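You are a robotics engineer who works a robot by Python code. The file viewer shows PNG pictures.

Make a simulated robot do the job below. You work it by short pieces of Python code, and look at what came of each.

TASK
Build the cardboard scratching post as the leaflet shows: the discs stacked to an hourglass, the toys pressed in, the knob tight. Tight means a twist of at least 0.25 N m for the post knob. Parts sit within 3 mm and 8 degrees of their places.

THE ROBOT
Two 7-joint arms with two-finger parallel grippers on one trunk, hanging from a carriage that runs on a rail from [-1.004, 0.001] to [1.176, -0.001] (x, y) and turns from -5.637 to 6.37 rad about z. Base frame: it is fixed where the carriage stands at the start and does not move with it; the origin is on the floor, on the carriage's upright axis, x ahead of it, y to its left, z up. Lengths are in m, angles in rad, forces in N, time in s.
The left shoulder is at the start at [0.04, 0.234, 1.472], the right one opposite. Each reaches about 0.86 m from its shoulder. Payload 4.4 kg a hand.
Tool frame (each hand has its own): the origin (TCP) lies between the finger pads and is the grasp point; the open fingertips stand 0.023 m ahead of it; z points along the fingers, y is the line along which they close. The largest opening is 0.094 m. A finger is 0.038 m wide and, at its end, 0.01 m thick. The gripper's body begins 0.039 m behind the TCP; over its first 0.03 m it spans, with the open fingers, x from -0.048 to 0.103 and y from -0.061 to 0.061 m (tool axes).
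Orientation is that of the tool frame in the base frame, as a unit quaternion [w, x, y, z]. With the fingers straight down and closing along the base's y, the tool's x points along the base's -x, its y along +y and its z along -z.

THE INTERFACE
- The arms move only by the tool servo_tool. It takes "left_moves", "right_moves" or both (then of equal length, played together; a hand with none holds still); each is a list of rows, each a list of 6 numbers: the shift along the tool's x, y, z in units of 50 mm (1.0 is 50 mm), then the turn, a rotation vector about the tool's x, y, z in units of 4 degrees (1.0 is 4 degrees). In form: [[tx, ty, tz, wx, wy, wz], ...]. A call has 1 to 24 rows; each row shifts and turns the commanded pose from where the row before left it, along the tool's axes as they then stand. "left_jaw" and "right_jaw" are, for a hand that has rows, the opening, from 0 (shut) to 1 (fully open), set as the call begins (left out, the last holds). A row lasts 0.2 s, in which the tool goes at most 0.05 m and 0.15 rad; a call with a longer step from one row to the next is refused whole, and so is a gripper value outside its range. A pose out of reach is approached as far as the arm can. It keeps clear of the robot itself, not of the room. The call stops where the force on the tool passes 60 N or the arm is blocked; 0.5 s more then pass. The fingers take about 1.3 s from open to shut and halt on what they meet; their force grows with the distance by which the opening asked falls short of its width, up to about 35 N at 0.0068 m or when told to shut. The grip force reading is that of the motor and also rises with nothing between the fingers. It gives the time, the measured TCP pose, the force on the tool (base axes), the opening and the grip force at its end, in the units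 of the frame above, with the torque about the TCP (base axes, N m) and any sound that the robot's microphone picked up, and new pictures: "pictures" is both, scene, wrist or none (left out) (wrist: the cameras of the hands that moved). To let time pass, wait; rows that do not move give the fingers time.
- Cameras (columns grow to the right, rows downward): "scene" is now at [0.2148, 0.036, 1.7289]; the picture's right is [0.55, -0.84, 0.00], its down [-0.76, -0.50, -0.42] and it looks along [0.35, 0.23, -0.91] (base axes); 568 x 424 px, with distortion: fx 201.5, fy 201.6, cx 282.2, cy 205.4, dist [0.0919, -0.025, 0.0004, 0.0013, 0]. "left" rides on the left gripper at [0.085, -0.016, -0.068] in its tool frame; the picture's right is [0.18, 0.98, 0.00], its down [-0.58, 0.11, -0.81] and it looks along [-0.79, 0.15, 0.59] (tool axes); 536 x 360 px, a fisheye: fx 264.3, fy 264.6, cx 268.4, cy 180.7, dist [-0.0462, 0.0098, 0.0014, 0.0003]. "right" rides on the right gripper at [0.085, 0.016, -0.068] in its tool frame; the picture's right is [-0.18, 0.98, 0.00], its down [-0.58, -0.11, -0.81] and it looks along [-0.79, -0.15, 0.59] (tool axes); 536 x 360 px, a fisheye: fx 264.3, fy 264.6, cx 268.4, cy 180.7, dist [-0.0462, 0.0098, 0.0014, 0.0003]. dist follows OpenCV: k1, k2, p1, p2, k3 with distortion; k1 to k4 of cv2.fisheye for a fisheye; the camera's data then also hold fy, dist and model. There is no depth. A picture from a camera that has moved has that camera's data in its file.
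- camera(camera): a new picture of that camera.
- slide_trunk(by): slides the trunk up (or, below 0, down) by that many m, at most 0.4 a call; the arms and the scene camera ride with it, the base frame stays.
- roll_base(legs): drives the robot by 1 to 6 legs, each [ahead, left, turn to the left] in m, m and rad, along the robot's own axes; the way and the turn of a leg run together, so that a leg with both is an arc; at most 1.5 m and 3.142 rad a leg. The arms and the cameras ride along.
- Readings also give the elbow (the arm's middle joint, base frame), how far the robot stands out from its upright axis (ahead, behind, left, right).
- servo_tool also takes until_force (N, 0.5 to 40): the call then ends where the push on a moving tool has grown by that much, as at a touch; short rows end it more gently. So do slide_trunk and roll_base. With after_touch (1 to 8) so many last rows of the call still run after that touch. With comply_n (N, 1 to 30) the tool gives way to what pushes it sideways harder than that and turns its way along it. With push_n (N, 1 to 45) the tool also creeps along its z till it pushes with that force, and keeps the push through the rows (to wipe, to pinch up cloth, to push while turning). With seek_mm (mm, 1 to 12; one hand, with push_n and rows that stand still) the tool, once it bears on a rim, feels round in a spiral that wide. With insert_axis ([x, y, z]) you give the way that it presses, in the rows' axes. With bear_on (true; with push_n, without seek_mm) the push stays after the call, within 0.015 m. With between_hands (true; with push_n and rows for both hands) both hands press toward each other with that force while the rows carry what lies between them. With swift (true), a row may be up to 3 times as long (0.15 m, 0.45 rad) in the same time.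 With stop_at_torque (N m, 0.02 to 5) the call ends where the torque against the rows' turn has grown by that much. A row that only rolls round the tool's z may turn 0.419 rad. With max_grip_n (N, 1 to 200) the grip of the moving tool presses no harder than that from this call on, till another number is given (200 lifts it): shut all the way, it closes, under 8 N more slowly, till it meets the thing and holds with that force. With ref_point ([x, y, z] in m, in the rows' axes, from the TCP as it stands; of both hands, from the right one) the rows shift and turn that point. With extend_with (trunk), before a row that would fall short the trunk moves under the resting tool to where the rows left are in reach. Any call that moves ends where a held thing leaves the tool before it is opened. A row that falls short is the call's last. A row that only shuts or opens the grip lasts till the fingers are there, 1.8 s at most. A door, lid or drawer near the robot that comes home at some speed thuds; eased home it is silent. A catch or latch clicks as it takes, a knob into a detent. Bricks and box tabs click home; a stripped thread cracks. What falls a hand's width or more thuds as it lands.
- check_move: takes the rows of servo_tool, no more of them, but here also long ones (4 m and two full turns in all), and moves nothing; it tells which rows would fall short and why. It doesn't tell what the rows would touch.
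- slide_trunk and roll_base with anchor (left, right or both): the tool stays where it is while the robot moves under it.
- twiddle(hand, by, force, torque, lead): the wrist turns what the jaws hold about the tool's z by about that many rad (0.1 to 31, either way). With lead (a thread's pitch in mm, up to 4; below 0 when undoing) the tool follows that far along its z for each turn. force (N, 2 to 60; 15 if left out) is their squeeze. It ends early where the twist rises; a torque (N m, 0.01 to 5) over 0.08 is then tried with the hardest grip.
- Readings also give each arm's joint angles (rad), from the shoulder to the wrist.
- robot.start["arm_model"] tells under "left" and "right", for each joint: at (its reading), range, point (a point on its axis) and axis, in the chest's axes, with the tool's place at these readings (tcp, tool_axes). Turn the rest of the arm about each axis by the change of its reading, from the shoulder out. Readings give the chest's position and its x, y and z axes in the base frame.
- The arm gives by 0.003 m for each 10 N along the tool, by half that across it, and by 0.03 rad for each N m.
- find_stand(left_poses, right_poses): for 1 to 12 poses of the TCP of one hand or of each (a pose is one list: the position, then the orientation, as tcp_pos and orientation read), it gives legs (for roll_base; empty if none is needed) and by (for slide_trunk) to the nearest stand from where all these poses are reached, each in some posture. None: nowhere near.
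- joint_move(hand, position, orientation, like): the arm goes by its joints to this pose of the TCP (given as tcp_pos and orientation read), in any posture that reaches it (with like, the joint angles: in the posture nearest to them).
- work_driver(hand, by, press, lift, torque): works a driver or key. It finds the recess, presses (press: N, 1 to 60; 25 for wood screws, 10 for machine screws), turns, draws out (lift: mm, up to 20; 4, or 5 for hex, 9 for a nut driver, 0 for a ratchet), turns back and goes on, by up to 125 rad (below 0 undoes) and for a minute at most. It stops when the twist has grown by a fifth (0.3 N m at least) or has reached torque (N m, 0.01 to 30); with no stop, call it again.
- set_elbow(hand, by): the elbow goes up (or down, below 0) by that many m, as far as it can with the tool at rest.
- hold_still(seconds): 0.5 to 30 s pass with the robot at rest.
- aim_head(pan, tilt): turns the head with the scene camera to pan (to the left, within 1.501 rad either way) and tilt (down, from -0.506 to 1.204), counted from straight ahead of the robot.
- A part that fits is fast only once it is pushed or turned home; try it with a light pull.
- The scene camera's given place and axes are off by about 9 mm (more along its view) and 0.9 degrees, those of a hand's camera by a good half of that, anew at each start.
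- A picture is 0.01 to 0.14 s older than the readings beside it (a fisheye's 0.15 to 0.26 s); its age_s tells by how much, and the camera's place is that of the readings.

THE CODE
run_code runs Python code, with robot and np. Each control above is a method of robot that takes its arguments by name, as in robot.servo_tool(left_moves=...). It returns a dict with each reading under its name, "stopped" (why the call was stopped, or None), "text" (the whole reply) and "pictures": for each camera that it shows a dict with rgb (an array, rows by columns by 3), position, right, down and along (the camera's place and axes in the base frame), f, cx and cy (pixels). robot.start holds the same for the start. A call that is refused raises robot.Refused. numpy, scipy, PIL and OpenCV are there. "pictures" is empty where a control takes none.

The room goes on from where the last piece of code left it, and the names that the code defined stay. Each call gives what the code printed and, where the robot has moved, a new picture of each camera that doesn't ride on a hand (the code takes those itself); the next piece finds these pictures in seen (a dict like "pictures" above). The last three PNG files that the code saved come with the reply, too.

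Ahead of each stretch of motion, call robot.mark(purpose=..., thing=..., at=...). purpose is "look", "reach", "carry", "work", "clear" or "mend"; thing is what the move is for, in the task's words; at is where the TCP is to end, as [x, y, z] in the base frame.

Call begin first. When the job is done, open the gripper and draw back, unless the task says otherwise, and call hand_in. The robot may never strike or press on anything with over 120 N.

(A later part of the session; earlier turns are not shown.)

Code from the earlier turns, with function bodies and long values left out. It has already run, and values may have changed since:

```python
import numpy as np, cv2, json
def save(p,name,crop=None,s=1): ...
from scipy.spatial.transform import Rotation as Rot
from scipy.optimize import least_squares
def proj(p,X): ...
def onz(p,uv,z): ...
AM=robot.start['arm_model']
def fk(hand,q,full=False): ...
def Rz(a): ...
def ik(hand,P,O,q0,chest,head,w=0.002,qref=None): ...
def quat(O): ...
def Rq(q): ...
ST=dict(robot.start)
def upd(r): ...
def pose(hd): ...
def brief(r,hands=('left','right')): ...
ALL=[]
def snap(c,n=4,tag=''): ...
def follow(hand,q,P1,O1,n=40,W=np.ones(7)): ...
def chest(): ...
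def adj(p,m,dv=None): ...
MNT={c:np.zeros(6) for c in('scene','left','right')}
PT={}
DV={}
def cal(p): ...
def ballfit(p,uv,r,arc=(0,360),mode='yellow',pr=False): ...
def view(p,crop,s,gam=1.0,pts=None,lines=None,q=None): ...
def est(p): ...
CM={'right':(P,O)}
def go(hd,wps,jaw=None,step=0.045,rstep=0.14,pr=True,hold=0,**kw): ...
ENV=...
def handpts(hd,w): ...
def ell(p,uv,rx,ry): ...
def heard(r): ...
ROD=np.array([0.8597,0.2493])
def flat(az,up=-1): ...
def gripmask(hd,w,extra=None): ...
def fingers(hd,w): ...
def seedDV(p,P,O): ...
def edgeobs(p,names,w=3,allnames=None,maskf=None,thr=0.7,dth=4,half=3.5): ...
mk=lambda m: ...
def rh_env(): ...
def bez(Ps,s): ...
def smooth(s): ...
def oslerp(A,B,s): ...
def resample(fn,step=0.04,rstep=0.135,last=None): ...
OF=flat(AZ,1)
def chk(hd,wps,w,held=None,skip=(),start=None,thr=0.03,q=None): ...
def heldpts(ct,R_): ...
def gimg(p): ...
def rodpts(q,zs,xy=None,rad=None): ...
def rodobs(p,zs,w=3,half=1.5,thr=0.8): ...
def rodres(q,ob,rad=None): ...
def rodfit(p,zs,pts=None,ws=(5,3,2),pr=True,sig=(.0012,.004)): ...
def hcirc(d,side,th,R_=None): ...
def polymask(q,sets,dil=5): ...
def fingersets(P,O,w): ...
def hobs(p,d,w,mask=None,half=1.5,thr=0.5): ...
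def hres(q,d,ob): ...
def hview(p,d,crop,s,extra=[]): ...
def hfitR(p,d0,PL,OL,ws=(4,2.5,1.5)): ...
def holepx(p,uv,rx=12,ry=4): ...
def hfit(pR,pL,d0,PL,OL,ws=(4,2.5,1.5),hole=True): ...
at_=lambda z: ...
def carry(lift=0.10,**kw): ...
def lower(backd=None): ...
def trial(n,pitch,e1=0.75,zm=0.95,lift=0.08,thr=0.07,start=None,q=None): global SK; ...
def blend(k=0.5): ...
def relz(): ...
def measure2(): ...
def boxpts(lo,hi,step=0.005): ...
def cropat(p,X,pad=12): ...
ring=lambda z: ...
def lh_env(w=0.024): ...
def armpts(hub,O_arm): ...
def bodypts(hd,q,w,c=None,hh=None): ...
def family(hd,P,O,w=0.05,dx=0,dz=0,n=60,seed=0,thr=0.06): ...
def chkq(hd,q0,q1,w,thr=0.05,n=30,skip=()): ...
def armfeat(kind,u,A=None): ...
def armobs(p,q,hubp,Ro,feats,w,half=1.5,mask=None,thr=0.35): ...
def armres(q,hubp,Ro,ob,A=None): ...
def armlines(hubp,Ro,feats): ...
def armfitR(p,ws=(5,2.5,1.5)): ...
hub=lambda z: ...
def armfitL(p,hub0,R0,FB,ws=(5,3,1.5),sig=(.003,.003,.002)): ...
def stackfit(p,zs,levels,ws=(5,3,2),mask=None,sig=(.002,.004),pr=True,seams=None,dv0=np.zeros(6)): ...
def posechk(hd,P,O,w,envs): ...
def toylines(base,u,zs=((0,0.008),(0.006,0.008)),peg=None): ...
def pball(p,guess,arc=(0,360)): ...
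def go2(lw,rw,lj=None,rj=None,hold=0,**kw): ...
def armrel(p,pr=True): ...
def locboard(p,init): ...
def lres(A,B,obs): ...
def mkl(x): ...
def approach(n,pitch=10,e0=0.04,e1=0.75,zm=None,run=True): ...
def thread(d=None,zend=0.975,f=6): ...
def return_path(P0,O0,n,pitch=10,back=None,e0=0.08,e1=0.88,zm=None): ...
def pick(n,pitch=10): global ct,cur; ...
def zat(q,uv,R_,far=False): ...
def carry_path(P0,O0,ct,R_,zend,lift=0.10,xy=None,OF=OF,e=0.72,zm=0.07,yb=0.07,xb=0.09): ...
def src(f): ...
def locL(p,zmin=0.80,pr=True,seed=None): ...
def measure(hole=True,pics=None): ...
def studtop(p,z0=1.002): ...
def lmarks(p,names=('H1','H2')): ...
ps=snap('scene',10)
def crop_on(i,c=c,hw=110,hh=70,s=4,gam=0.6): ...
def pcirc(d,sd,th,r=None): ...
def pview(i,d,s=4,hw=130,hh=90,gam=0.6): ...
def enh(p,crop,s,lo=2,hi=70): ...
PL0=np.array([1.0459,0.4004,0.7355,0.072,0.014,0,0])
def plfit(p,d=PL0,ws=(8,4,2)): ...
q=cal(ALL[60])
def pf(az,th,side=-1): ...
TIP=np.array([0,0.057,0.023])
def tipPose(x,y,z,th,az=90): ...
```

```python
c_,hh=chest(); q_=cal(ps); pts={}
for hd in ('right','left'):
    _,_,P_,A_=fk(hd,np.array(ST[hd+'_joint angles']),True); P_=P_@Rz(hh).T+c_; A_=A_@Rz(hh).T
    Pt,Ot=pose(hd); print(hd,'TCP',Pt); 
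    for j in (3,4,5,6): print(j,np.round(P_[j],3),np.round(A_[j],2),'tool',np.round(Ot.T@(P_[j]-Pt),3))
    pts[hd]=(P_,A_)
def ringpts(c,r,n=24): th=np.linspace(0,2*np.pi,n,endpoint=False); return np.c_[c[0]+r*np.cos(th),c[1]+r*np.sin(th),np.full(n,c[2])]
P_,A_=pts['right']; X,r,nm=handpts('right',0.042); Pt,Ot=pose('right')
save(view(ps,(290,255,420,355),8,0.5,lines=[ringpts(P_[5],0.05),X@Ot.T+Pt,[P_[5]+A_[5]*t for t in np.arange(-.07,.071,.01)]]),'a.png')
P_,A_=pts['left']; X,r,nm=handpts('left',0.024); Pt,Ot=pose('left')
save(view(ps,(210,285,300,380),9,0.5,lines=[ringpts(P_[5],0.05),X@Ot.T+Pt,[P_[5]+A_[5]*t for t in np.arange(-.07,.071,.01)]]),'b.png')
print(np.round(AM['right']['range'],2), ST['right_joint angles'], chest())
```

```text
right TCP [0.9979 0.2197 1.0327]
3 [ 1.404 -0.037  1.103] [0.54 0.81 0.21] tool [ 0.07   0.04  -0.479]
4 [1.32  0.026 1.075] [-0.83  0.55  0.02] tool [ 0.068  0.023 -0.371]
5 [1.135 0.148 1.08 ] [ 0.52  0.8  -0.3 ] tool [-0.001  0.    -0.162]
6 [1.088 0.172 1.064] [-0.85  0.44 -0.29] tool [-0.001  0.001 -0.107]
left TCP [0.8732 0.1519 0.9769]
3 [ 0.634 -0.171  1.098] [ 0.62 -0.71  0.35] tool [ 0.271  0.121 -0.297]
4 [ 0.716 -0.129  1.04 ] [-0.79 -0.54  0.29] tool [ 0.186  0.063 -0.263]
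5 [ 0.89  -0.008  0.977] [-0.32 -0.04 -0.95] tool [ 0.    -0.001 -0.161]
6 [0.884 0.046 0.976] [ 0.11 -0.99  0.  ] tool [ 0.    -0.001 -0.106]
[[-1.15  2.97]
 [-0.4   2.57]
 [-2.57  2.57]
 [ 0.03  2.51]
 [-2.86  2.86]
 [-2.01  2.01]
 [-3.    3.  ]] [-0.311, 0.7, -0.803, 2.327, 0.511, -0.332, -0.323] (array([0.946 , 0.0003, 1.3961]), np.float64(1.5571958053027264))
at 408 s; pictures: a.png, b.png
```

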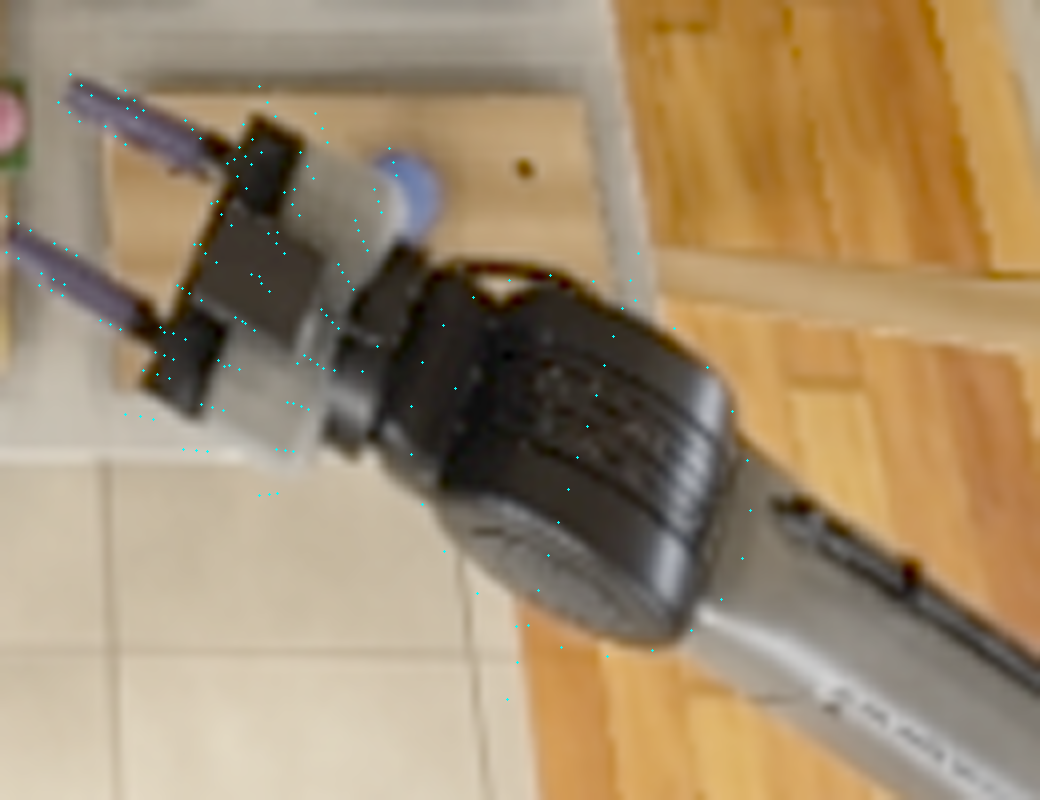

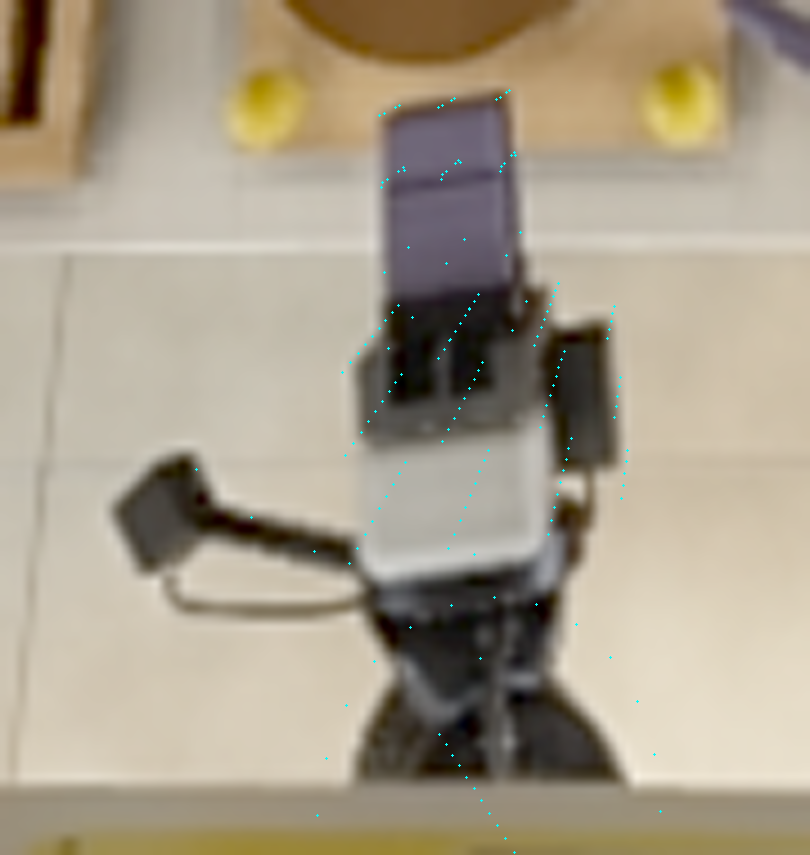

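```python
for nm,(x,y) in {'foot FR':(611,94),'foot FL':(460,94),'tray FL':(920,378),'tray BL':(900,145),'board BL':(740,497)}.items():
    u=np.array([215+(x+.5)/8-.5,205+(y+.5)/8-.5]); print(nm,[np.round(onz(q_,u,z),4) for z in (0.72,0.737,0.76)])
print(list(ENV)); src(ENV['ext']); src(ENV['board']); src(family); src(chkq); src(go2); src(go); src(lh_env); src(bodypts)
print({k:np.round(v,4) for k,v in PT.items()})
```

```text
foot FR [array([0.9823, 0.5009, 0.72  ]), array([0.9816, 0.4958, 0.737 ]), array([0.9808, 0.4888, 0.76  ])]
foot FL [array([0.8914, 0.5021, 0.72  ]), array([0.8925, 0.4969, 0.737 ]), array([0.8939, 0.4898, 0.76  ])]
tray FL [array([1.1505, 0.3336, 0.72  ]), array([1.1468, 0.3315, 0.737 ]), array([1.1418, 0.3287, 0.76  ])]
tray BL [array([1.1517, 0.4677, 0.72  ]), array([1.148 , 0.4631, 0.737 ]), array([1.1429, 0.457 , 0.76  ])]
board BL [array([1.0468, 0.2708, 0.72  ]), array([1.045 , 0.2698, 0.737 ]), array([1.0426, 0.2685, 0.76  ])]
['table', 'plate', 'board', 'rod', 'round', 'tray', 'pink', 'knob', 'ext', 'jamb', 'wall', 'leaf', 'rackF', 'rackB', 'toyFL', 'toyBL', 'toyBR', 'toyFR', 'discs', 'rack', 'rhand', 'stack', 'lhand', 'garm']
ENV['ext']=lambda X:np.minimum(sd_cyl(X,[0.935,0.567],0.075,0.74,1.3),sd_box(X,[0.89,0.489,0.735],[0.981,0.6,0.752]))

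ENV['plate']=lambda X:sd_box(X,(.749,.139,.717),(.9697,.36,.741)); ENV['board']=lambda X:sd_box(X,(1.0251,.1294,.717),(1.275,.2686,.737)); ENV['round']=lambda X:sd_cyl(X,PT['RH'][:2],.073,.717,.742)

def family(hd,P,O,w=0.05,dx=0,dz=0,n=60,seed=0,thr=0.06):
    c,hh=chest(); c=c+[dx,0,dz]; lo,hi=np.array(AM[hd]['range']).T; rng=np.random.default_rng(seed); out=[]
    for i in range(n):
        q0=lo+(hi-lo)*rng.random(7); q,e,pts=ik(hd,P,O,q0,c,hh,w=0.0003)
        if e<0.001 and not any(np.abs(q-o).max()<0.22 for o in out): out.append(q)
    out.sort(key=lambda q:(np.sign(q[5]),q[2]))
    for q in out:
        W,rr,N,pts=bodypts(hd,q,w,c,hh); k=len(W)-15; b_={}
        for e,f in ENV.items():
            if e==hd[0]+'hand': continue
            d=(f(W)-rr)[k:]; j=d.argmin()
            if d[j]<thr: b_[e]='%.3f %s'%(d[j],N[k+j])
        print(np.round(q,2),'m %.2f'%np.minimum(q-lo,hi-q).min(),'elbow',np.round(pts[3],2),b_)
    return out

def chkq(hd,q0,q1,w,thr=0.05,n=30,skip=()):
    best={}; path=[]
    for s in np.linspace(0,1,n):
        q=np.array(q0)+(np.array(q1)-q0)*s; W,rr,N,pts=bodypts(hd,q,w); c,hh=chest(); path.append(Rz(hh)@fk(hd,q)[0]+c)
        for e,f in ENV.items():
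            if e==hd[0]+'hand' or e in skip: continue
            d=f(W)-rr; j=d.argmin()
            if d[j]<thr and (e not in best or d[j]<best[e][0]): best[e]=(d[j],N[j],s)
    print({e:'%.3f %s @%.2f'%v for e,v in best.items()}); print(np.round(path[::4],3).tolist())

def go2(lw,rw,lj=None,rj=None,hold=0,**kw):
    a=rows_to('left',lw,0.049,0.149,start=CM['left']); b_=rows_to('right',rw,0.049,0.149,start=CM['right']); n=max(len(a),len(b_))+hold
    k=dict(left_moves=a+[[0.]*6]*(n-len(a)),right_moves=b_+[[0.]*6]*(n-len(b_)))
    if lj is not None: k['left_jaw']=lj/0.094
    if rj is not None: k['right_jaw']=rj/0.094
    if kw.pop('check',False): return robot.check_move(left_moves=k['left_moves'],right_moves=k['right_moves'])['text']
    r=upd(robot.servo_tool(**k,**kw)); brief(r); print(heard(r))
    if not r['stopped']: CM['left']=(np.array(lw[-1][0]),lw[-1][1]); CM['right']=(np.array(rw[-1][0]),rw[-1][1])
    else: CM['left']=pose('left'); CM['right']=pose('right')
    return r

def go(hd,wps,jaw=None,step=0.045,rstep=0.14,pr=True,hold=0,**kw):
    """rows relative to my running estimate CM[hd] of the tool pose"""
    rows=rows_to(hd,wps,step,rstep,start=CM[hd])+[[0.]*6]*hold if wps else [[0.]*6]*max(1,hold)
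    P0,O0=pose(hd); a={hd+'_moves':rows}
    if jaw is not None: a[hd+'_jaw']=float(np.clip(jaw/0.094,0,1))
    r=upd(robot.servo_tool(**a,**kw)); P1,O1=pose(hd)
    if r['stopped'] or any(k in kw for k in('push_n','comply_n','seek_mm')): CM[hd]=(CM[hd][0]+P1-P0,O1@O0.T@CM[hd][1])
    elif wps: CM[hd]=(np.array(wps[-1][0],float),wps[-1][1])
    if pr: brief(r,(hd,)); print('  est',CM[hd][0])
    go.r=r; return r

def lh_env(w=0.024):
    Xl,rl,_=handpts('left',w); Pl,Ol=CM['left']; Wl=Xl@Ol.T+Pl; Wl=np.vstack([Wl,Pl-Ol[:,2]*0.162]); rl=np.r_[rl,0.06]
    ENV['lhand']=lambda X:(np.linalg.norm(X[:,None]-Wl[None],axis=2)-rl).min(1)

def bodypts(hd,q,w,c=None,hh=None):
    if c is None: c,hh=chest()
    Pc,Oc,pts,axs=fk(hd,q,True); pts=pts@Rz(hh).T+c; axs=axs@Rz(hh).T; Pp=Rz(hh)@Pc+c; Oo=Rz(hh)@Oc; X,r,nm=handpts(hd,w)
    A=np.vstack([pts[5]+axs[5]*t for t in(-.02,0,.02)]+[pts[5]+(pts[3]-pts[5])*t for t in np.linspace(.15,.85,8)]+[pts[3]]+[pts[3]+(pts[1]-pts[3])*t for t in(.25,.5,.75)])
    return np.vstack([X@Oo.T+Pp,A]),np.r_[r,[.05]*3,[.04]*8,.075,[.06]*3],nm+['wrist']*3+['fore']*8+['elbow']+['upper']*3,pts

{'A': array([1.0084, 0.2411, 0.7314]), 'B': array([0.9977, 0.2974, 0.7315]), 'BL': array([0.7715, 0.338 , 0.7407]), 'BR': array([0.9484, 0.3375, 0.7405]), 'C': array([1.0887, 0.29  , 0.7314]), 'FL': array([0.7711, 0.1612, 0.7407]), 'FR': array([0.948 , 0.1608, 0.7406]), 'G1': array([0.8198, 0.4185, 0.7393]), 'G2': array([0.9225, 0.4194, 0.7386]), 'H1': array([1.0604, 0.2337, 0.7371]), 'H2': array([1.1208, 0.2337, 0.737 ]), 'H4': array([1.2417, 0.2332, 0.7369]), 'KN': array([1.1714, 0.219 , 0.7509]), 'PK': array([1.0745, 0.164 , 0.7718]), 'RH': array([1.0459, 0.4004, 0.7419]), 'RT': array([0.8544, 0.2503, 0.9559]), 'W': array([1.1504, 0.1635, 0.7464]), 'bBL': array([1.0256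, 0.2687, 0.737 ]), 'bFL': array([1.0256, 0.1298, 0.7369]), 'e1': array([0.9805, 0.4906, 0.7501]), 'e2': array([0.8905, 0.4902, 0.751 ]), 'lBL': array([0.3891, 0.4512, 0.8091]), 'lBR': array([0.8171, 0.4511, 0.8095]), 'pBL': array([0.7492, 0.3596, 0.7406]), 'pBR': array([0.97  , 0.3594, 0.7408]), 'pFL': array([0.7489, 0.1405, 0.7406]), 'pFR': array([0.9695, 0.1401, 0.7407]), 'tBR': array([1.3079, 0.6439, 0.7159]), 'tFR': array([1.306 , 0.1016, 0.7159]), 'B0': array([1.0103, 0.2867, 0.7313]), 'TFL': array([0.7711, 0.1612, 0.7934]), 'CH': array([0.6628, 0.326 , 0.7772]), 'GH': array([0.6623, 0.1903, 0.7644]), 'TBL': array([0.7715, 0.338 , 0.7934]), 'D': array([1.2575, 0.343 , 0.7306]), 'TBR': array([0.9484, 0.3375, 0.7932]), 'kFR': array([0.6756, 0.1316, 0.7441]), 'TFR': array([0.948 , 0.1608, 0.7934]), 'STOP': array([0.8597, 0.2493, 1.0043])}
at 408 s; pictures: none, as the robot has not moved
```

```python
def wristpts(c,a,r=0.046,h=0.045):
    u=np.cross(a,[0.3,0.5,0.81]); u/=np.linalg.norm(u); v=np.cross(a,u); th=np.linspace(0,2*np.pi,16,endpoint=False)
    return np.vstack([c+a*t+r*(np.cos(th)[:,None]*u+np.sin(th)[:,None]*v) for t in(-h,0,h)])
def chk(hd,wps,w,held=None,skip=(),start=None,thr=0.03,q=None,ds=0.012,pr=True):
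    c,hh=chest(); q=np.array(ST[hd+'_joint angles'] if q is None else q); lo,hi=np.array(AM[hd]['range']).T
    P0,O0=start or CM[hd]; X,r,nm=handpts(hd,w); best={}; Q=[q]
    ex=np.array([[x,sg*(w/2+.014),z] for x in(-.019,0,.019) for sg in(-1,1) for z in(-.005,-.01,-.015,-.025,-.03,-.035)]+[[x,sg*.055,z] for x in(-.028,0,.028) for sg in(-1,1) for z in(-.045,-.05,-.055,-.065,-.07,-.075,-.08,-.09)])
    X=np.vstack([X,ex]); r=np.r_[r,np.zeros(len(ex))]; nm=nm+['finger']*36+['body']*48
    if held is not None: X=np.vstack([X,held[:,:3]]); r=np.r_[r,held[:,3]]; nm=nm+['held']*len(held)
    for k,wp in enumerate(wps):
        P1=np.array(wp[0],float); O1=wp[1]; n=max(2,int(np.linalg.norm(P1-P0)/ds)+1)
        qs=follow(hd,Q[-1],Rz(-hh)@(P1-c),Rz(-hh)@O1,n); Q+=list(qs)
        for i in range(n):
            s=(i+1)/n; Pp=P0+(P1-P0)*s; Oo=oslerp(O0,O1,s); _,_,pts,axs=fk(hd,qs[i],True); pts=pts@Rz(hh).T+c; axs=axs@Rz(hh).T
            A=np.vstack([wristpts(pts[5],axs[5])]+[pts[5]+(pts[3]-pts[5])*t for t in np.linspace(.15,.85,8)]+[pts[3]]+[pts[3]+(pts[1]-pts[3])*t for t in(.25,.5,.75)])
            W=np.vstack([X@Oo.T+Pp,A]); rr=np.r_[r,[.0]*48,[.04]*8,.075,[.06]*3]; N=nm+['wrist']*48+['fore']*8+['elbow']+['upper']*3
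            for e,f in ENV.items():
                if e in skip or (e=='rhand' and hd=='right') or (e=='lhand' and hd=='left'): continue
                d=f(W)-rr; j=np.argmin(d)
                if d[j]<thr and (e not in best or d[j]<best[e][0]): best[e]=(d[j],N[j],k)
        P0,O0=P1,O1
    Q=np.array(Q); mg=np.minimum(Q-lo,hi-Q).min(0)
    if pr: print(len(wps),'wps; margin %.2f (J%d) minJ2 %.2f min|J6| %.2f'%(mg.min(),mg.argmin()+1,Q[:,1].min(),np.abs(Q[:,5]).min()),'q',np.round(Q[-1],2),'elb',np.round(pts[3],2),{e:'%.4f %s @%d'%v for e,v in best.items()})
    chk.best=best; chk.mg=mg.min(); chk.Q=Q; return Q[-1]
ENV.pop('discs',None)
CM['left']=(pose('left')[0],OF); CM['right']=pose('right'); lh_env(0.024)
AZ=92; XT=1.046
def tp(y,z,th): return tipPose(XT-(y-0.328)*np.tan(np.radians(AZ-90))*0.0,y,z,th,AZ)
Ppre,Opre=tp(0.308,0.745,32); print(Ppre)
P0,O0=CM['right']
ctrl=[P0,P0+[0.05,-0.01,-0.01],np.r_[1.085,0.25,0.92],Ppre+[0.003,-0.012,0.04],Ppre]
def fn(s):
    u=np.clip(s/0.85,0,1); return bez(ctrl,s),oslerp(O0,Opre,0.4*smooth(u)+0.6*u)
wR=resample(fn,0.035,0.14); qpre=chk('right',wR,0.094,thr=0.04)
print(np.round(chk.Q[::4],2))
scoop=[tp(0.316,0.7185,31),tp(0.326,0.7182,25),tp(0.336,0.718,21),tp(0.346,0.718,16),tp(0.360,0.718,13),tp(0.385,0.718,13)]
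qe=chk('right',scoop,0.094,start=(Ppre,Opre),q=qpre,ds=0.002,skip=('round',))
```

```text
[1.0456 0.3187 0.8055]
12 wps; margin 0.17 (J4) minJ2 -0.06 min|J6| 0.30 q [-0.43 -0.06 -0.31  1.57 -1.13 -0.3  -0.5 ] elb [ 1.15 -0.09  1.04] {'pink': '0.0199 body @11', 'garm': '0.0193 body @11', 'board': '0.0233 finger @11', 'round': '0.0182 finger @11', 'table': '0.0276 finger @11'}
[[-0.31  0.7  -0.8   2.33  0.51 -0.33 -0.32]
 [-0.42  0.7  -0.69  2.34  0.32 -0.43 -0.38]
 [-0.47  0.62 -0.63  2.28  0.12 -0.52 -0.45]
 [-0.49  0.5  -0.59  2.19 -0.11 -0.58 -0.54]
 [-0.49  0.35 -0.55  2.05 -0.38 -0.58 -0.61]
 [-0.49  0.19 -0.49  1.88 -0.66 -0.51 -0.64]
 [-0.48  0.01 -0.38  1.71 -1.   -0.4  -0.59]]
6 wps; margin 0.23 (J2) minJ2 -0.17 min|J6| 0.15 q [-0.16  0.06 -0.54  1.15 -2.15 -0.59  0.75] elb [1.19 0.   1.02] {'table': '0.0005 finger @3', 'board': '0.0028 finger @2', 'pink': '0.0228 body @0', 'garm': '0.0193 body @0', 'knob': '0.0259 cam @3', 'tray': '0.0173 cam @5'}
at 408 s; pictures: none, as the robot has not moved
```

```python
def bodypts(hd,q,w,c=None,hh=None):
    if c is None: c,hh=chest()
    Pc,Oc,pts,axs=fk(hd,q,True); pts=pts@Rz(hh).T+c; axs=axs@Rz(hh).T; Pp=Rz(hh)@Pc+c; Oo=Rz(hh)@Oc; X,r,nm=handpts(hd,w)
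    A=np.vstack([wristpts(pts[5],axs[5])]+[pts[5]+(pts[3]-pts[5])*t for t in np.linspace(.15,.85,8)]+[pts[3]]+[pts[3]+(pts[1]-pts[3])*t for t in(.25,.5,.75)])
    return np.vstack([X@Oo.T+Pp,A]),np.r_[r,[.0]*48,[.04]*8,.075,[.06]*3],nm+['wrist']*48+['fore']*8+['elbow']+['upper']*3,pts
c_,hh=chest(); qn=np.array(ST['right_joint angles'])
for seed in ([-0.1,0.3,-0.95,1.55,-1.3,-0.65,-0.1],[0.05,0.38,-1.2,1.55,-1.3,-0.8,0.0],[0.2,0.42,-1.45,1.55,-1.2,-1.0,0.1]):
    q,e,pts=ik('right',Ppre,Opre,np.array(seed),c_,hh,w=0.0003); print(np.round(q,2),e,np.round(pts[3],2))
    chkq('right',qn,q,0.042,thr=0.04)
    chk('right',scoop,0.094,start=(Ppre,Opre),q=q,ds=0.002,skip=('round',))
```

```text
[-0.2   0.3  -0.84  1.57 -1.07 -0.75 -0.06] 1.5231130357916344e-07 [ 1.27 -0.01  1.03]
{'stack': '0.039 finger @0.21', 'pink': '-0.004 finger @0.38', 'garm': '0.003 finger @0.48', 'round': '0.025 finger @1.00'}
[[0.997, 0.219, 1.033], [1.001, 0.236, 0.986], [1.007, 0.253, 0.942], [1.016, 0.269, 0.902], [1.026, 0.283, 0.869], [1.035, 0.296, 0.842], [1.042, 0.307, 0.821], [1.045, 0.317, 0.808]]
6 wps; margin 0.62 (J2) minJ2 0.22 min|J6| 0.71 q [-0.01  0.22 -0.94  1.15 -1.69 -0.83  0.61] elb [1.24 0.05 1.03] {'table': '0.0005 finger @3', 'board': '0.0028 finger @2', 'pink': '0.0228 body @0', 'garm': '0.0182 wrist @5', 'knob': '0.0259 cam @3', 'tray': '0.0173 cam @5'}
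[-0.06  0.39 -1.07  1.57 -1.   -0.9   0.06] 1.6062357491969378e-07 [1.3  0.03 1.04]
{'pink': '-0.008 finger @0.38', 'stack': '0.039 finger @0.21', 'garm': '-0.002 finger @0.48', 'round': '0.025 finger @1.00'}
[[0.997, 0.219, 1.033], [0.998, 0.23, 0.982], [1.003, 0.241, 0.934], [1.011, 0.254, 0.892], [1.021, 0.268, 0.858], [1.031, 0.283, 0.832], [1.04, 0.299, 0.815], [1.045, 0.315, 0.806]]
6 wps; margin 0.67 (J2) minJ2 0.27 min|J6| 0.86 q [ 0.08  0.27 -1.13  1.15 -1.52 -0.95  0.61] elb [1.25 0.08 1.03] {'table': '0.0005 finger @3', 'board': '0.0028 finger @2', 'pink': '0.0228 body @0', 'garm': '0.0180 wrist @5', 'knob': '0.0259 cam @3', 'tray': '0.0173 cam @5'}
[ 0.11  0.45 -1.32  1.57 -0.91 -1.06  0.19] 1.231973754656956e-07 [1.32 0.08 1.05]
{'stack': '0.037 finger @0.21', 'pink': '0.002 finger @0.38', 'garm': '-0.006 finger @0.48', 'board': '0.034 finger @0.79', 'round': '0.025 finger @1.00'}
[[0.997, 0.219, 1.033], [0.993, 0.223, 0.979], [0.995, 0.229, 0.929], [1.002, 0.239, 0.885], [1.012, 0.252, 0.849], [1.025, 0.269, 0.824], [1.036, 0.29, 0.809], [1.044, 0.313, 0.805]]
6 wps; margin 0.71 (J2) minJ2 0.31 min|J6| 1.01 q [ 0.19  0.31 -1.37  1.15 -1.34 -1.08  0.63] elb [1.27 0.11 1.04] {'table': '0.0005 finger @3', 'board': '0.0028 finger @2', 'pink': '0.0228 body @0', 'garm': '0.0189 wrist @5', 'knob': '0.0259 cam @3', 'tray': '0.0173 cam @5'}
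at 408 s; pictures: none, as the robot has not moved
```

```python
for Pm in ([1.075,0.29,0.89],[1.09,0.285,0.90],[1.085,0.29,0.92]):
    Pm=np.array(Pm); Om=pf(AZ+4,32)
    qm,e,pts=ik('right',Pm,Om,np.array([0.1,0.55,-1.3,1.9,-1.0,-1.0,0.0]),c_,hh,w=0.0003); print(np.round(qm,2),e,np.round(pts[3],2))
    chkq('right',qn,qm,0.042,thr=0.05)
    ctrl=[Pm,Ppre+[0.008,-0.008,0.045],Ppre]
    wD=resample(lambda s:(bez(ctrl,s),oslerp(Om,Opre,s)),0.028,0.14)
    q1=chk('right',wD,0.094,start=(Pm,Om),q=qm)
    q2=chk('right',scoop,0.094,start=(Ppre,Opre),q=q1,ds=0.002,skip=('round',))
```

```text
[ 0.03  0.65 -1.27  1.95 -0.84 -1.1  -0.02] 1.1088938485395618e-07 [1.38 0.05 1.08]
{'stack': '0.047 finger @0.24', 'pink': '0.016 finger @0.52', 'garm': '0.023 finger @0.59'}
[[0.997, 0.219, 1.033], [0.997, 0.218, 0.996], [1.002, 0.221, 0.962], [1.013, 0.228, 0.933], [1.027, 0.239, 0.909], [1.042, 0.254, 0.894], [1.058, 0.27, 0.887], [1.072, 0.286, 0.888]]
4 wps; margin 0.56 (J4) minJ2 0.44 min|J6| 1.02 q [ 0.06  0.44 -1.26  1.57 -0.93 -1.02  0.16] elb [1.31 0.07 1.05] {'pink': '0.0212 body @3', 'garm': '0.0193 body @3', 'round': '0.0182 finger @3', 'table': '0.0276 finger @3', 'board': '0.0233 finger @3'}
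6 wps; margin 0.70 (J2) minJ2 0.30 min|J6| 0.97 q [ 0.16  0.3  -1.31  1.15 -1.39 -1.04  0.62] elb [1.26 0.1  1.04] {'table': '0.0005 finger @3', 'board': '0.0028 finger @2', 'pink': '0.0228 body @0', 'garm': '0.0185 wrist @5', 'knob': '0.0259 cam @3', 'tray': '0.0173 cam @5'}
[ 0.02  0.7  -1.27  2.   -0.84 -1.11 -0.01] 1.2950308308460483e-07 [1.4  0.05 1.09]
{'pink': '0.025 finger @0.52', 'garm': '0.034 finger @0.59'}
[[0.997, 0.219, 1.033], [0.998, 0.217, 0.998], [1.006, 0.219, 0.965], [1.018, 0.226, 0.937], [1.034, 0.236, 0.916], [1.052, 0.25, 0.901], [1.07, 0.266, 0.896], [1.086, 0.281, 0.898]]
4 wps; margin 0.51 (J4) minJ2 0.44 min|J6| 1.02 q [ 0.07  0.44 -1.26  1.57 -0.93 -1.02  0.16] elb [1.32 0.07 1.05] {'pink': '0.0213 body @3', 'garm': '0.0193 body @3', 'board': '0.0233 finger @3', 'round': '0.0182 finger @3', 'table': '0.0276 finger @3'}
6 wps; margin 0.70 (J2) minJ2 0.30 min|J6| 0.98 q [ 0.16  0.3  -1.31  1.15 -1.39 -1.05  0.62] elb [1.26 0.1  1.04] {'table': '0.0005 finger @3', 'board': '0.0028 finger @2', 'pink': '0.0228 body @0', 'garm': '0.0186 wrist @5', 'knob': '0.0259 cam @3', 'tray': '0.0173 cam @5'}
[ 0.04  0.7  -1.26  2.06 -0.8  -1.14 -0.07] 1.85159492318441e-07 [1.4  0.05 1.09]
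{'stack': '0.050 finger @0.24', 'pink': '0.026 finger @0.55', 'garm': '0.040 finger @0.62'}
[[0.997, 0.219, 1.033], [0.998, 0.217, 1.002], [1.004, 0.22, 0.972], [1.015, 0.227, 0.947], [1.03, 0.239, 0.928], [1.047, 0.253, 0.917], [1.065, 0.27, 0.913], [1.081, 0.286, 0.918]]
5 wps; margin 0.45 (J4) minJ2 0.44 min|J6| 1.02 q [ 0.07  0.44 -1.26  1.57 -0.93 -1.02  0.16] elb [1.32 0.07 1.05] {'pink': '0.0211 body @4', 'garm': '0.0193 body @4', 'round': '0.0182 finger @4', 'board': '0.0233 finger @4', 'table': '0.0276 finger @4'}
6 wps; margin 0.70 (J2) minJ2 0.30 min|J6| 0.98 q [ 0.16  0.3  -1.31  1.15 -1.38 -1.05  0.62] elb [1.26 0.1  1.04] {'table': '0.0005 finger @3', 'board': '0.0028 finger @2', 'pink': '0.0228 body @0', 'garm': '0.0186 wrist @5', 'knob': '0.0259 cam @3', 'tray': '0.0173 cam @5'}
at 408 s; pictures: none, as the robot has not moved
```

```python
Pm=np.array([1.092,0.288,0.925]); Om=pf(AZ+4,32)
qm,e,pts=ik('right',Pm,Om,np.array([0.1,0.55,-1.3,1.9,-1.0,-1.0,0.0]),c_,hh,w=0.0003); chkq('right',qn,qm,0.042,thr=0.05)
PLo=np.array([0.825,0.138,1.000]); OLo=flat(84,1)
wL=[(CM['left'][0]+(PLo-CM['left'][0])*s,oslerp(OF,OLo,s)) for s in (0.25,0.5,0.75,1.0)]
chk('left',wL,0.024,skip=('rhand',))
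robot.mark(purpose='reach',thing='top plate',at=list(map(float,Ppre)))
r=upd(robot.joint_move(hand='right',position=list(map(float,Pm)),orientation=list(map(float,quat(Om))),like=list(map(float,qm)))); brief(r,('right',)); print(heard(r))
CM['right']=(Pm,Om)
if not r['stopped'] and np.linalg.norm(pose('right')[0]-Pm)<0.006:
    ctrl=[Pm,Ppre+[0.008,-0.008,0.05],Ppre]
    wD=resample(lambda s:(bez(ctrl,s),oslerp(Om,Opre,s)),0.028,0.14)
    chk('right',wD,0.094); t=go2(wL,wD,check=True); print(t[:200])
    if t.startswith('every row') or 'every row is in reach' in t:
        go2(wL,wD,rj=0.094,hold=1); lh_env(0.024)
        p=snap('right',6); save(pview(p,PL0,s=3,hw=180,hh=120),'a.png'); save(view(p,(0,0,536,360),2,0.7),'b.png')
```

```text
{'pink': '0.031 finger @0.55', 'garm': '0.045 finger @0.62'}
[[0.997, 0.219, 1.033], [0.998, 0.217, 1.002], [1.006, 0.219, 0.974], [1.018, 0.226, 0.949], [1.034, 0.238, 0.931], [1.052, 0.252, 0.92], [1.071, 0.268, 0.917], [1.088, 0.284, 0.923]]
4 wps; margin 0.42 (J1) minJ2 0.27 min|J6| 0.99 q [-0.73  0.52 -0.87  2.07 -2.08 -0.99  0.39] elb [ 0.54 -0.16  1.13] {'stack': '0.0114 finger @0'}
t 409.9 stopped None
right [1.0927, 0.2876, 0.9243] [-0.484, 0.873, 0.045, -0.027] F [-0.7, 0.7, -0.2] M [-0.03, 0.0, 0.0] w 0.042 0.1 q [-0.002, 0.714, -1.215, 2.082, -0.799, -1.115, -0.084] elb [1.4074, 0.0414, 1.0945]
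[]
5 wps; margin 0.43 (J4) minJ2 0.44 min|J6| 1.00 q [ 0.04  0.44 -1.22  1.57 -0.94 -1.    0.14] elb [1.31 0.06 1.04] {'pink': '0.0210 body @4', 'garm': '0.0193 body @4', 'board': '0.0233 finger @4', 'round': '0.0182 finger @4', 'table': '0.0276 finger @4'}
every row is in reach
t 411.5 stopped None
left [0.8226, 0.1381, 0.9989] [0.039, 0.034, 0.707, 0.706] F [-0.1, -0.1, -0.8] M [-0.02, 0.02, 0.0] w 0.0244 0.0 q [-0.726, 0.527, -0.867, 2.065, -2.079, -0.995, 0.405] elb [0.542, -0.1636, 1.1283]
right [1.0447, 0.3181, 0.8069] [-0.487, 0.873, 0.017, -0.01] F [0.5, 0.4, 0.3] M [0.01, 0.0, 0.01] w 0.0939 0.0 q [0.04, 0.435, -1.223, 1.569, -0.949, -0.995, 0.138] elb [1.3115, 0.0578, 1.0465]
[]
at 412 s; pictures: scene, a.png, b.png
```

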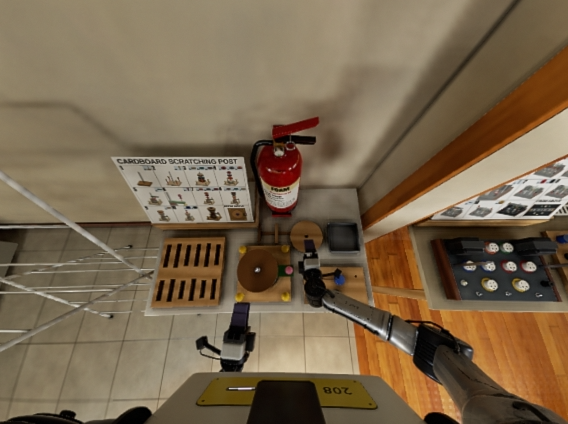

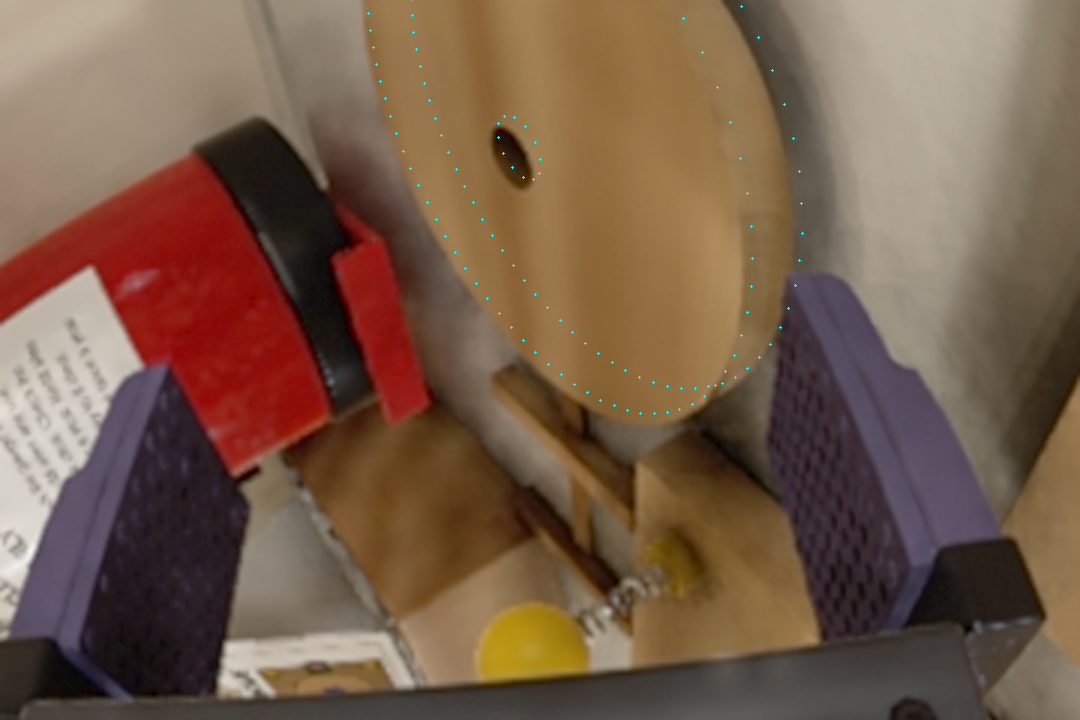

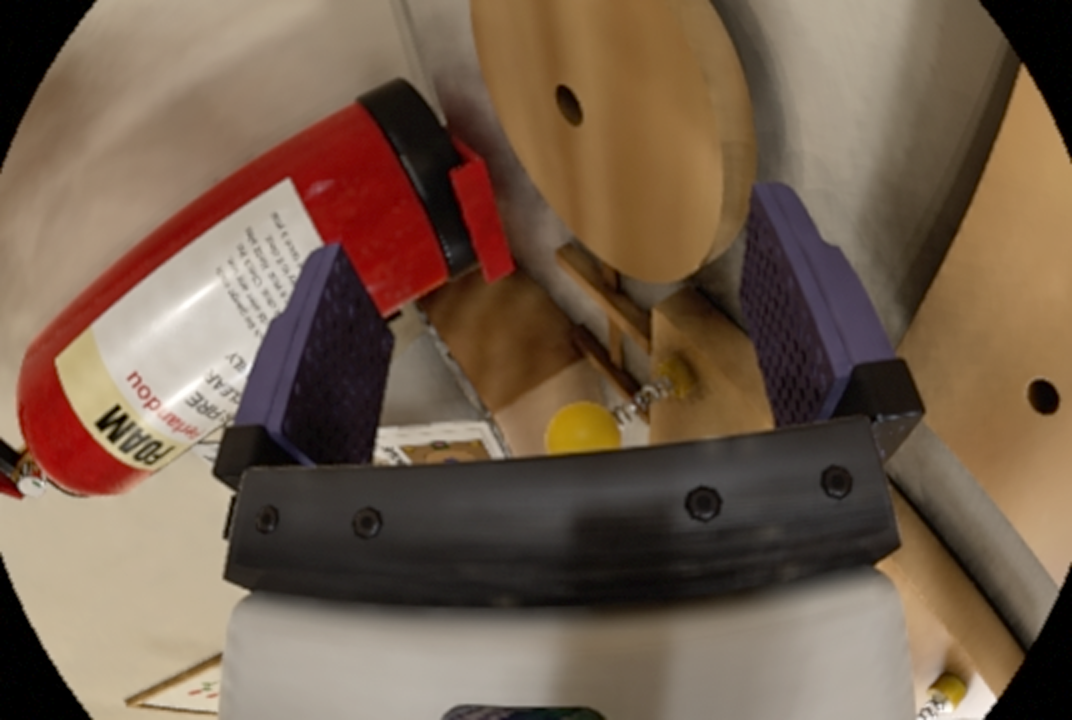

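```python
pS=p
def locP(p,d=PL0,pts=None,ws=(6,3,2),w=0.094,sig=(.002,.004),pr=True):
    DV.setdefault(p['id'],np.zeros(6)); m=gripmask(p['cam'],w)
    for ww in ws:
        ob=hobs(p,d,ww,m) if d is not None else []
        def f(v):
            q=adj(p,MNT[p['cam']],v); o=[hres(q,d,ob)/1.0 if ob else [],v/np.array([sig[0]]*3+[sig[1]]*3)]
            if pts: o.append(((proj(q,np.array([PT[k] for k in pts]))-np.array(list(pts.values())))/0.25).ravel())
            return np.concatenate(o)
        s=least_squares(f,DV[p['id']],loss='soft_l1',x_scale=0.001); DV[p['id']]=s.x
    if pr: print('dv',np.round(s.x*1000,1),len(ob),'med %.2f'%(np.median(np.abs(s.fun[:len(ob)])) if ob else 0),np.round(s.fun[len(ob)+6:]*.25,1))
    return est(p)
pts={'RH':ell(p,ell(p,np.array([284.,52.]),7,11),6,11),'H1':ell(p,ell(p,np.array([521.5,198.]),8,9),7,9),'TBR':ballfit(p,np.array([291.,218.]),18.5)[0]}
print(pts)
P,O=locP(p,PL0,pts); print(P,np.round((P-Ppre)*1000,1),np.round(np.degrees(Rot.from_matrix(O@Opre.T).as_rotvec()),2),'tip',P+O@TIP)
w=0.0939
prof=np.array([[0.019,w/2,z] for z in np.arange(-0.039,0.0231,0.002)]+[[0.019,w/2+t,0.023] for t in np.arange(0,0.0101,0.002)]+[[0.019,w/2+0.010,z] for z in np.arange(0.004,0.0231,0.002)]+[[0.019,w/2+0.014,z] for z in np.arange(-0.039,0.0041,0.002)]+[[x,w/2,0.023] for x in np.arange(-.019,.0191,.002)])
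th=np.radians(np.arange(0,360,4))
save(view(p,(320,50,500,250),5,0.7,lines=[prof@O.T+P,hcirc(PL0,1,th),hcirc(PL0,-1,th)]),'a.png')
```

```text
{'RH': array([284.0139,  52.0064]), 'H1': array([521.4773, 198.1685]), 'TBR': array([291.3199, 219.0382])}
dv [ 1.6 -0.6 -1.6 -1.8 -3.1 -3.5] 113 med 0.20 [ 0.8  0.1 -0.   0.  -0.1  2.1]
[1.0467 0.3174 0.8042] [ 1.1 -1.3 -1.3] [ 0.08 -0.14  0.04] tip [1.0472 0.3068 0.7437]
at 412 s; pictures: a.png
```

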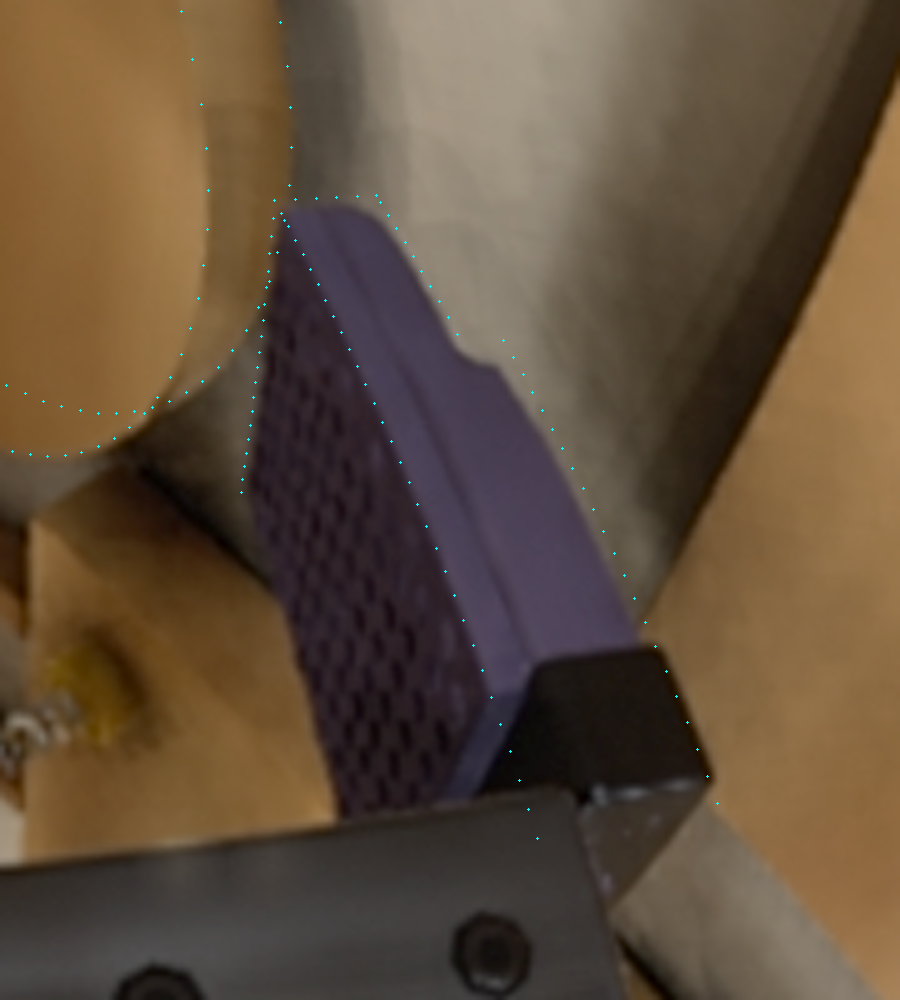

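```python
CM['right']=(P,O)
scoop=[tp(0.316,0.7170,31),tp(0.326,0.7168,27),tp(0.336,0.7170,23),tp(0.346,0.7172,17.5),tp(0.360,0.7173,14)]
chk('right',scoop,0.094,ds=0.002,skip=('round',))
robot.mark(purpose='reach',thing='top plate',at=list(map(float,scoop[-1][0])))
r=go('right',[(a,b_,0.005) for a,b_ in scoop],until_force=6,hold=1); print(heard(r))
p=snap('right',6); save(view(p,(200,0,536,240),3,0.7,lines=[hcirc(PL0,1,th),hcirc(PL0,-1,th)]),'a.png')
ps2=snap('scene',8); save(view(ps2,(270,200,380,310),8,0.7,lines=[hcirc(PL0,1,th[::3])]),'b.png')
```

```text
5 wps; margin 0.72 (J2) minJ2 0.32 min|J6| 0.95 q [ 0.11  0.32 -1.28  1.2  -1.41 -1.05  0.59] elb [1.27 0.08 1.03] {'table': '-0.0006 finger @1', 'board': '0.0034 finger @1', 'pink': '0.0239 body @0', 'garm': '0.0193 wrist @2', 'knob': '0.0278 cam @3'}
t 413.5 stopped stopped in row 8 (right hand): the force on the tool changed by as much as was asked; the commanded pose now lies on the row's line, as far along as the tool got
right [1.0447, 0.3281, 0.7811] [-0.489, 0.872, 0.015, -0.008] F [0.2, -0.4, 0.7] M [-0.01, -0.02, -0.02] w 0.0939 0.0 q [0.056, 0.387, -1.218, 1.44, -1.004, -0.946, 0.218] elb [1.2942, 0.0662, 1.0403]
  est [1.0467 0.3274 0.7784]
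[]
at 414 s; pictures: scene, a.png, b.png
```

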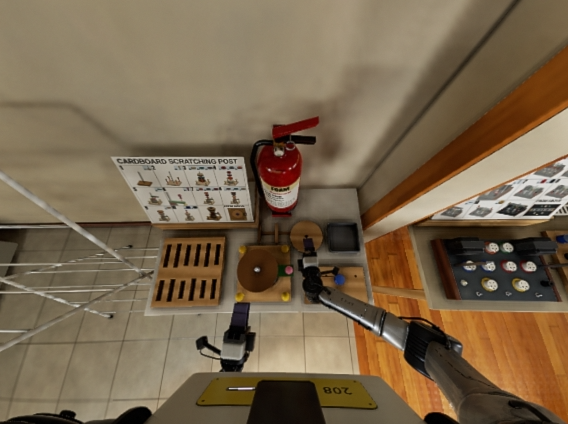

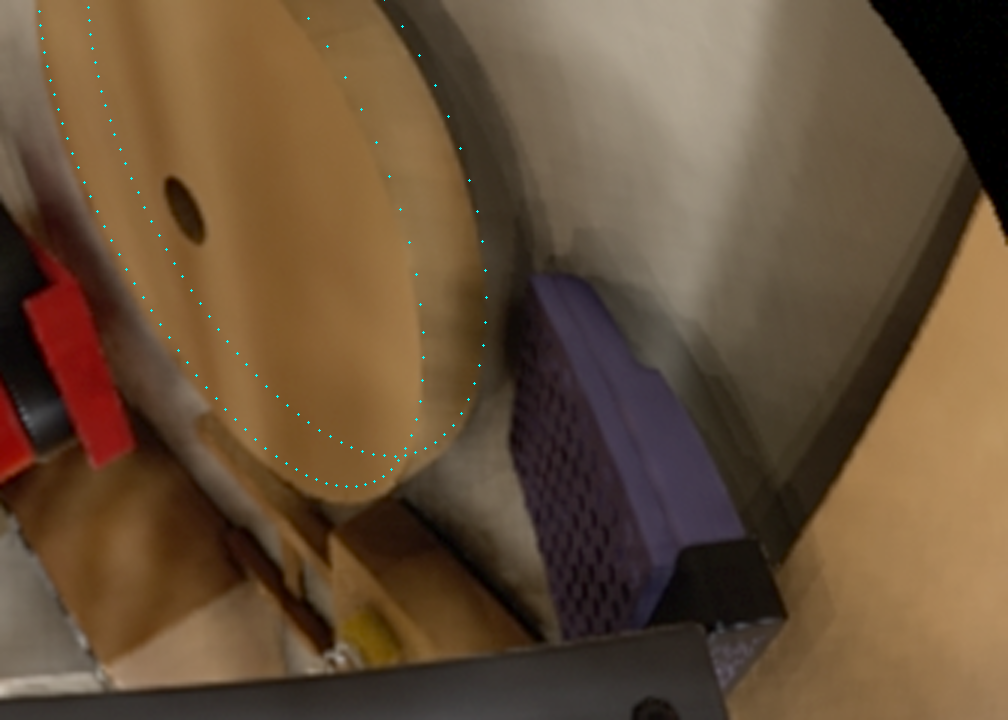

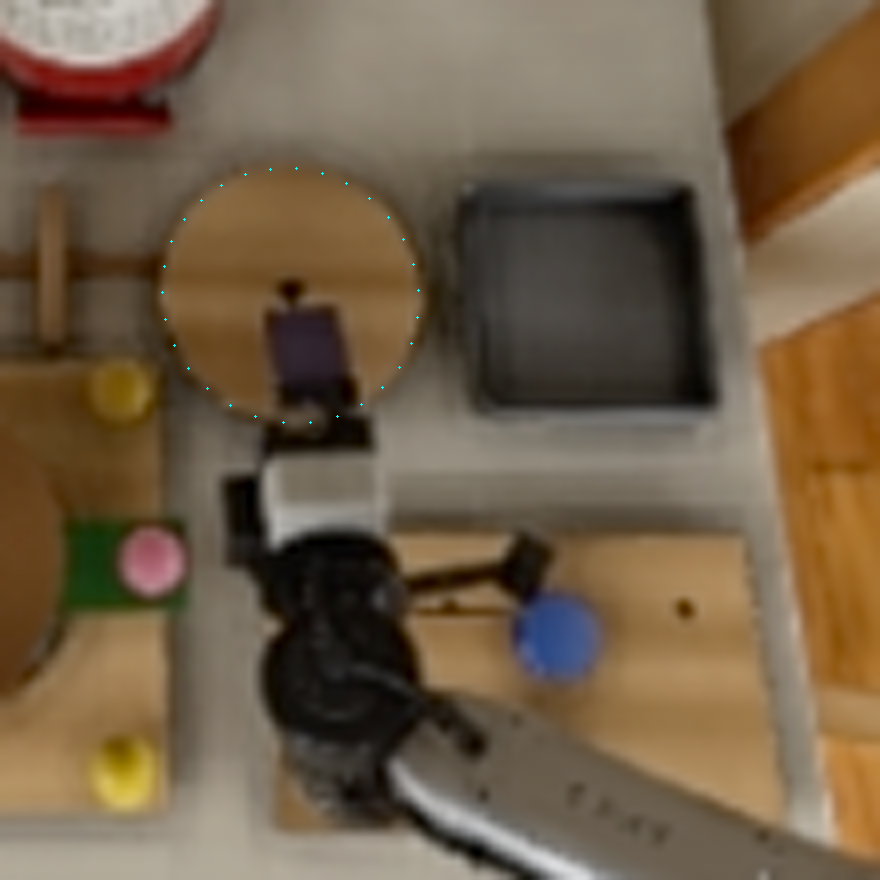

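```python
seedDV(p,*CM['right']); q=cal(p)
u=proj(q,PT['RH']); pts={'RH':ell(p,ell(p,u,7,12),6,12)}; print(u,pts)
P,O=locP(p,PL0,pts); print(P,CM['right'][0],np.round(np.degrees(Rot.from_matrix(O@pf(AZ,31).T).as_rotvec()),2),'tip',P+O@TIP,'pad tip',P+O@[0,0.047,0.0225],'block',P+O@[0,0.061,-0.039])
for x in(-.019,.019): print(P+O@(TIP+[x,0,0]))
save(view(p,(200,0,536,240),3,0.7,lines=[hcirc(PL0,1,th),hcirc(PL0,-1,th),[[x,0.2687,z] for x in np.arange(1.03,1.12,0.004) for z in(0.717,0.737)]]),'a.png')
print(r['text'][:900])
```

```text
[261.7816  71.1975] {'RH': array([261.2408,  69.8357])}
dv [ 1.3  2.3 -2.4 -0.1 -2.8 -1.1] 116 med 0.18 [ 0.6 -0.1]
[1.0453 0.3284 0.7778] [1.0467 0.3274 0.7784] [-0.37 -0.06 -0.02] tip [1.0457 0.3184 0.7172] pad tip [1.0456 0.3232 0.726 ] block [1.0476 0.2634 0.7461]
[1.0267 0.3177 0.7172]
[1.0647 0.3191 0.7172]
clock: 413.5
left_tcp_pos: [0.8228, 0.138, 0.9989]
left_orientation: [0.039, 0.034, 0.707, 0.706]
left_wrist_force: [-0.7, 1.1, 0.2]
left_moment: [0.03, -0.04, -0.02]
left_gripper_width: 0.0244
left_gripper_force: 0.1
left_joint angles: [-0.726, 0.527, -0.867, 2.065, -2.079, -0.995, 0.403]
left_elbow: [0.542, -0.1636, 1.1283]
right_tcp_pos: [1.0447, 0.3281, 0.7811]
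right_orientation: [-0.489, 0.872, 0.015, -0.008]
right_wrist_force: [0.2, -0.4, 0.7]
right_moment: [-0.01, -0.02, -0.02]
right_gripper_width: 0.0939
right_gripper_force: 0.0
right_joint angles: [0.056, 0.387, -1.218, 1.44, -1.004, -0.946, 0.218]
right_elbow: [1.2942, 0.0662, 1.0403]
right joints allow a turn about the tool's z of: [3.316, -4.014]
trunk travel left (down, up): [-0.534, 0.236]
robot x, y, heading: [0.947, -0.0041, 1.556]
stands out: [0.379, 0.248, 0.481, 0.429]
chest position: [0.9461, 0.0001, 1.3962]
chest axe
at 414 s; pictures: a.png
```

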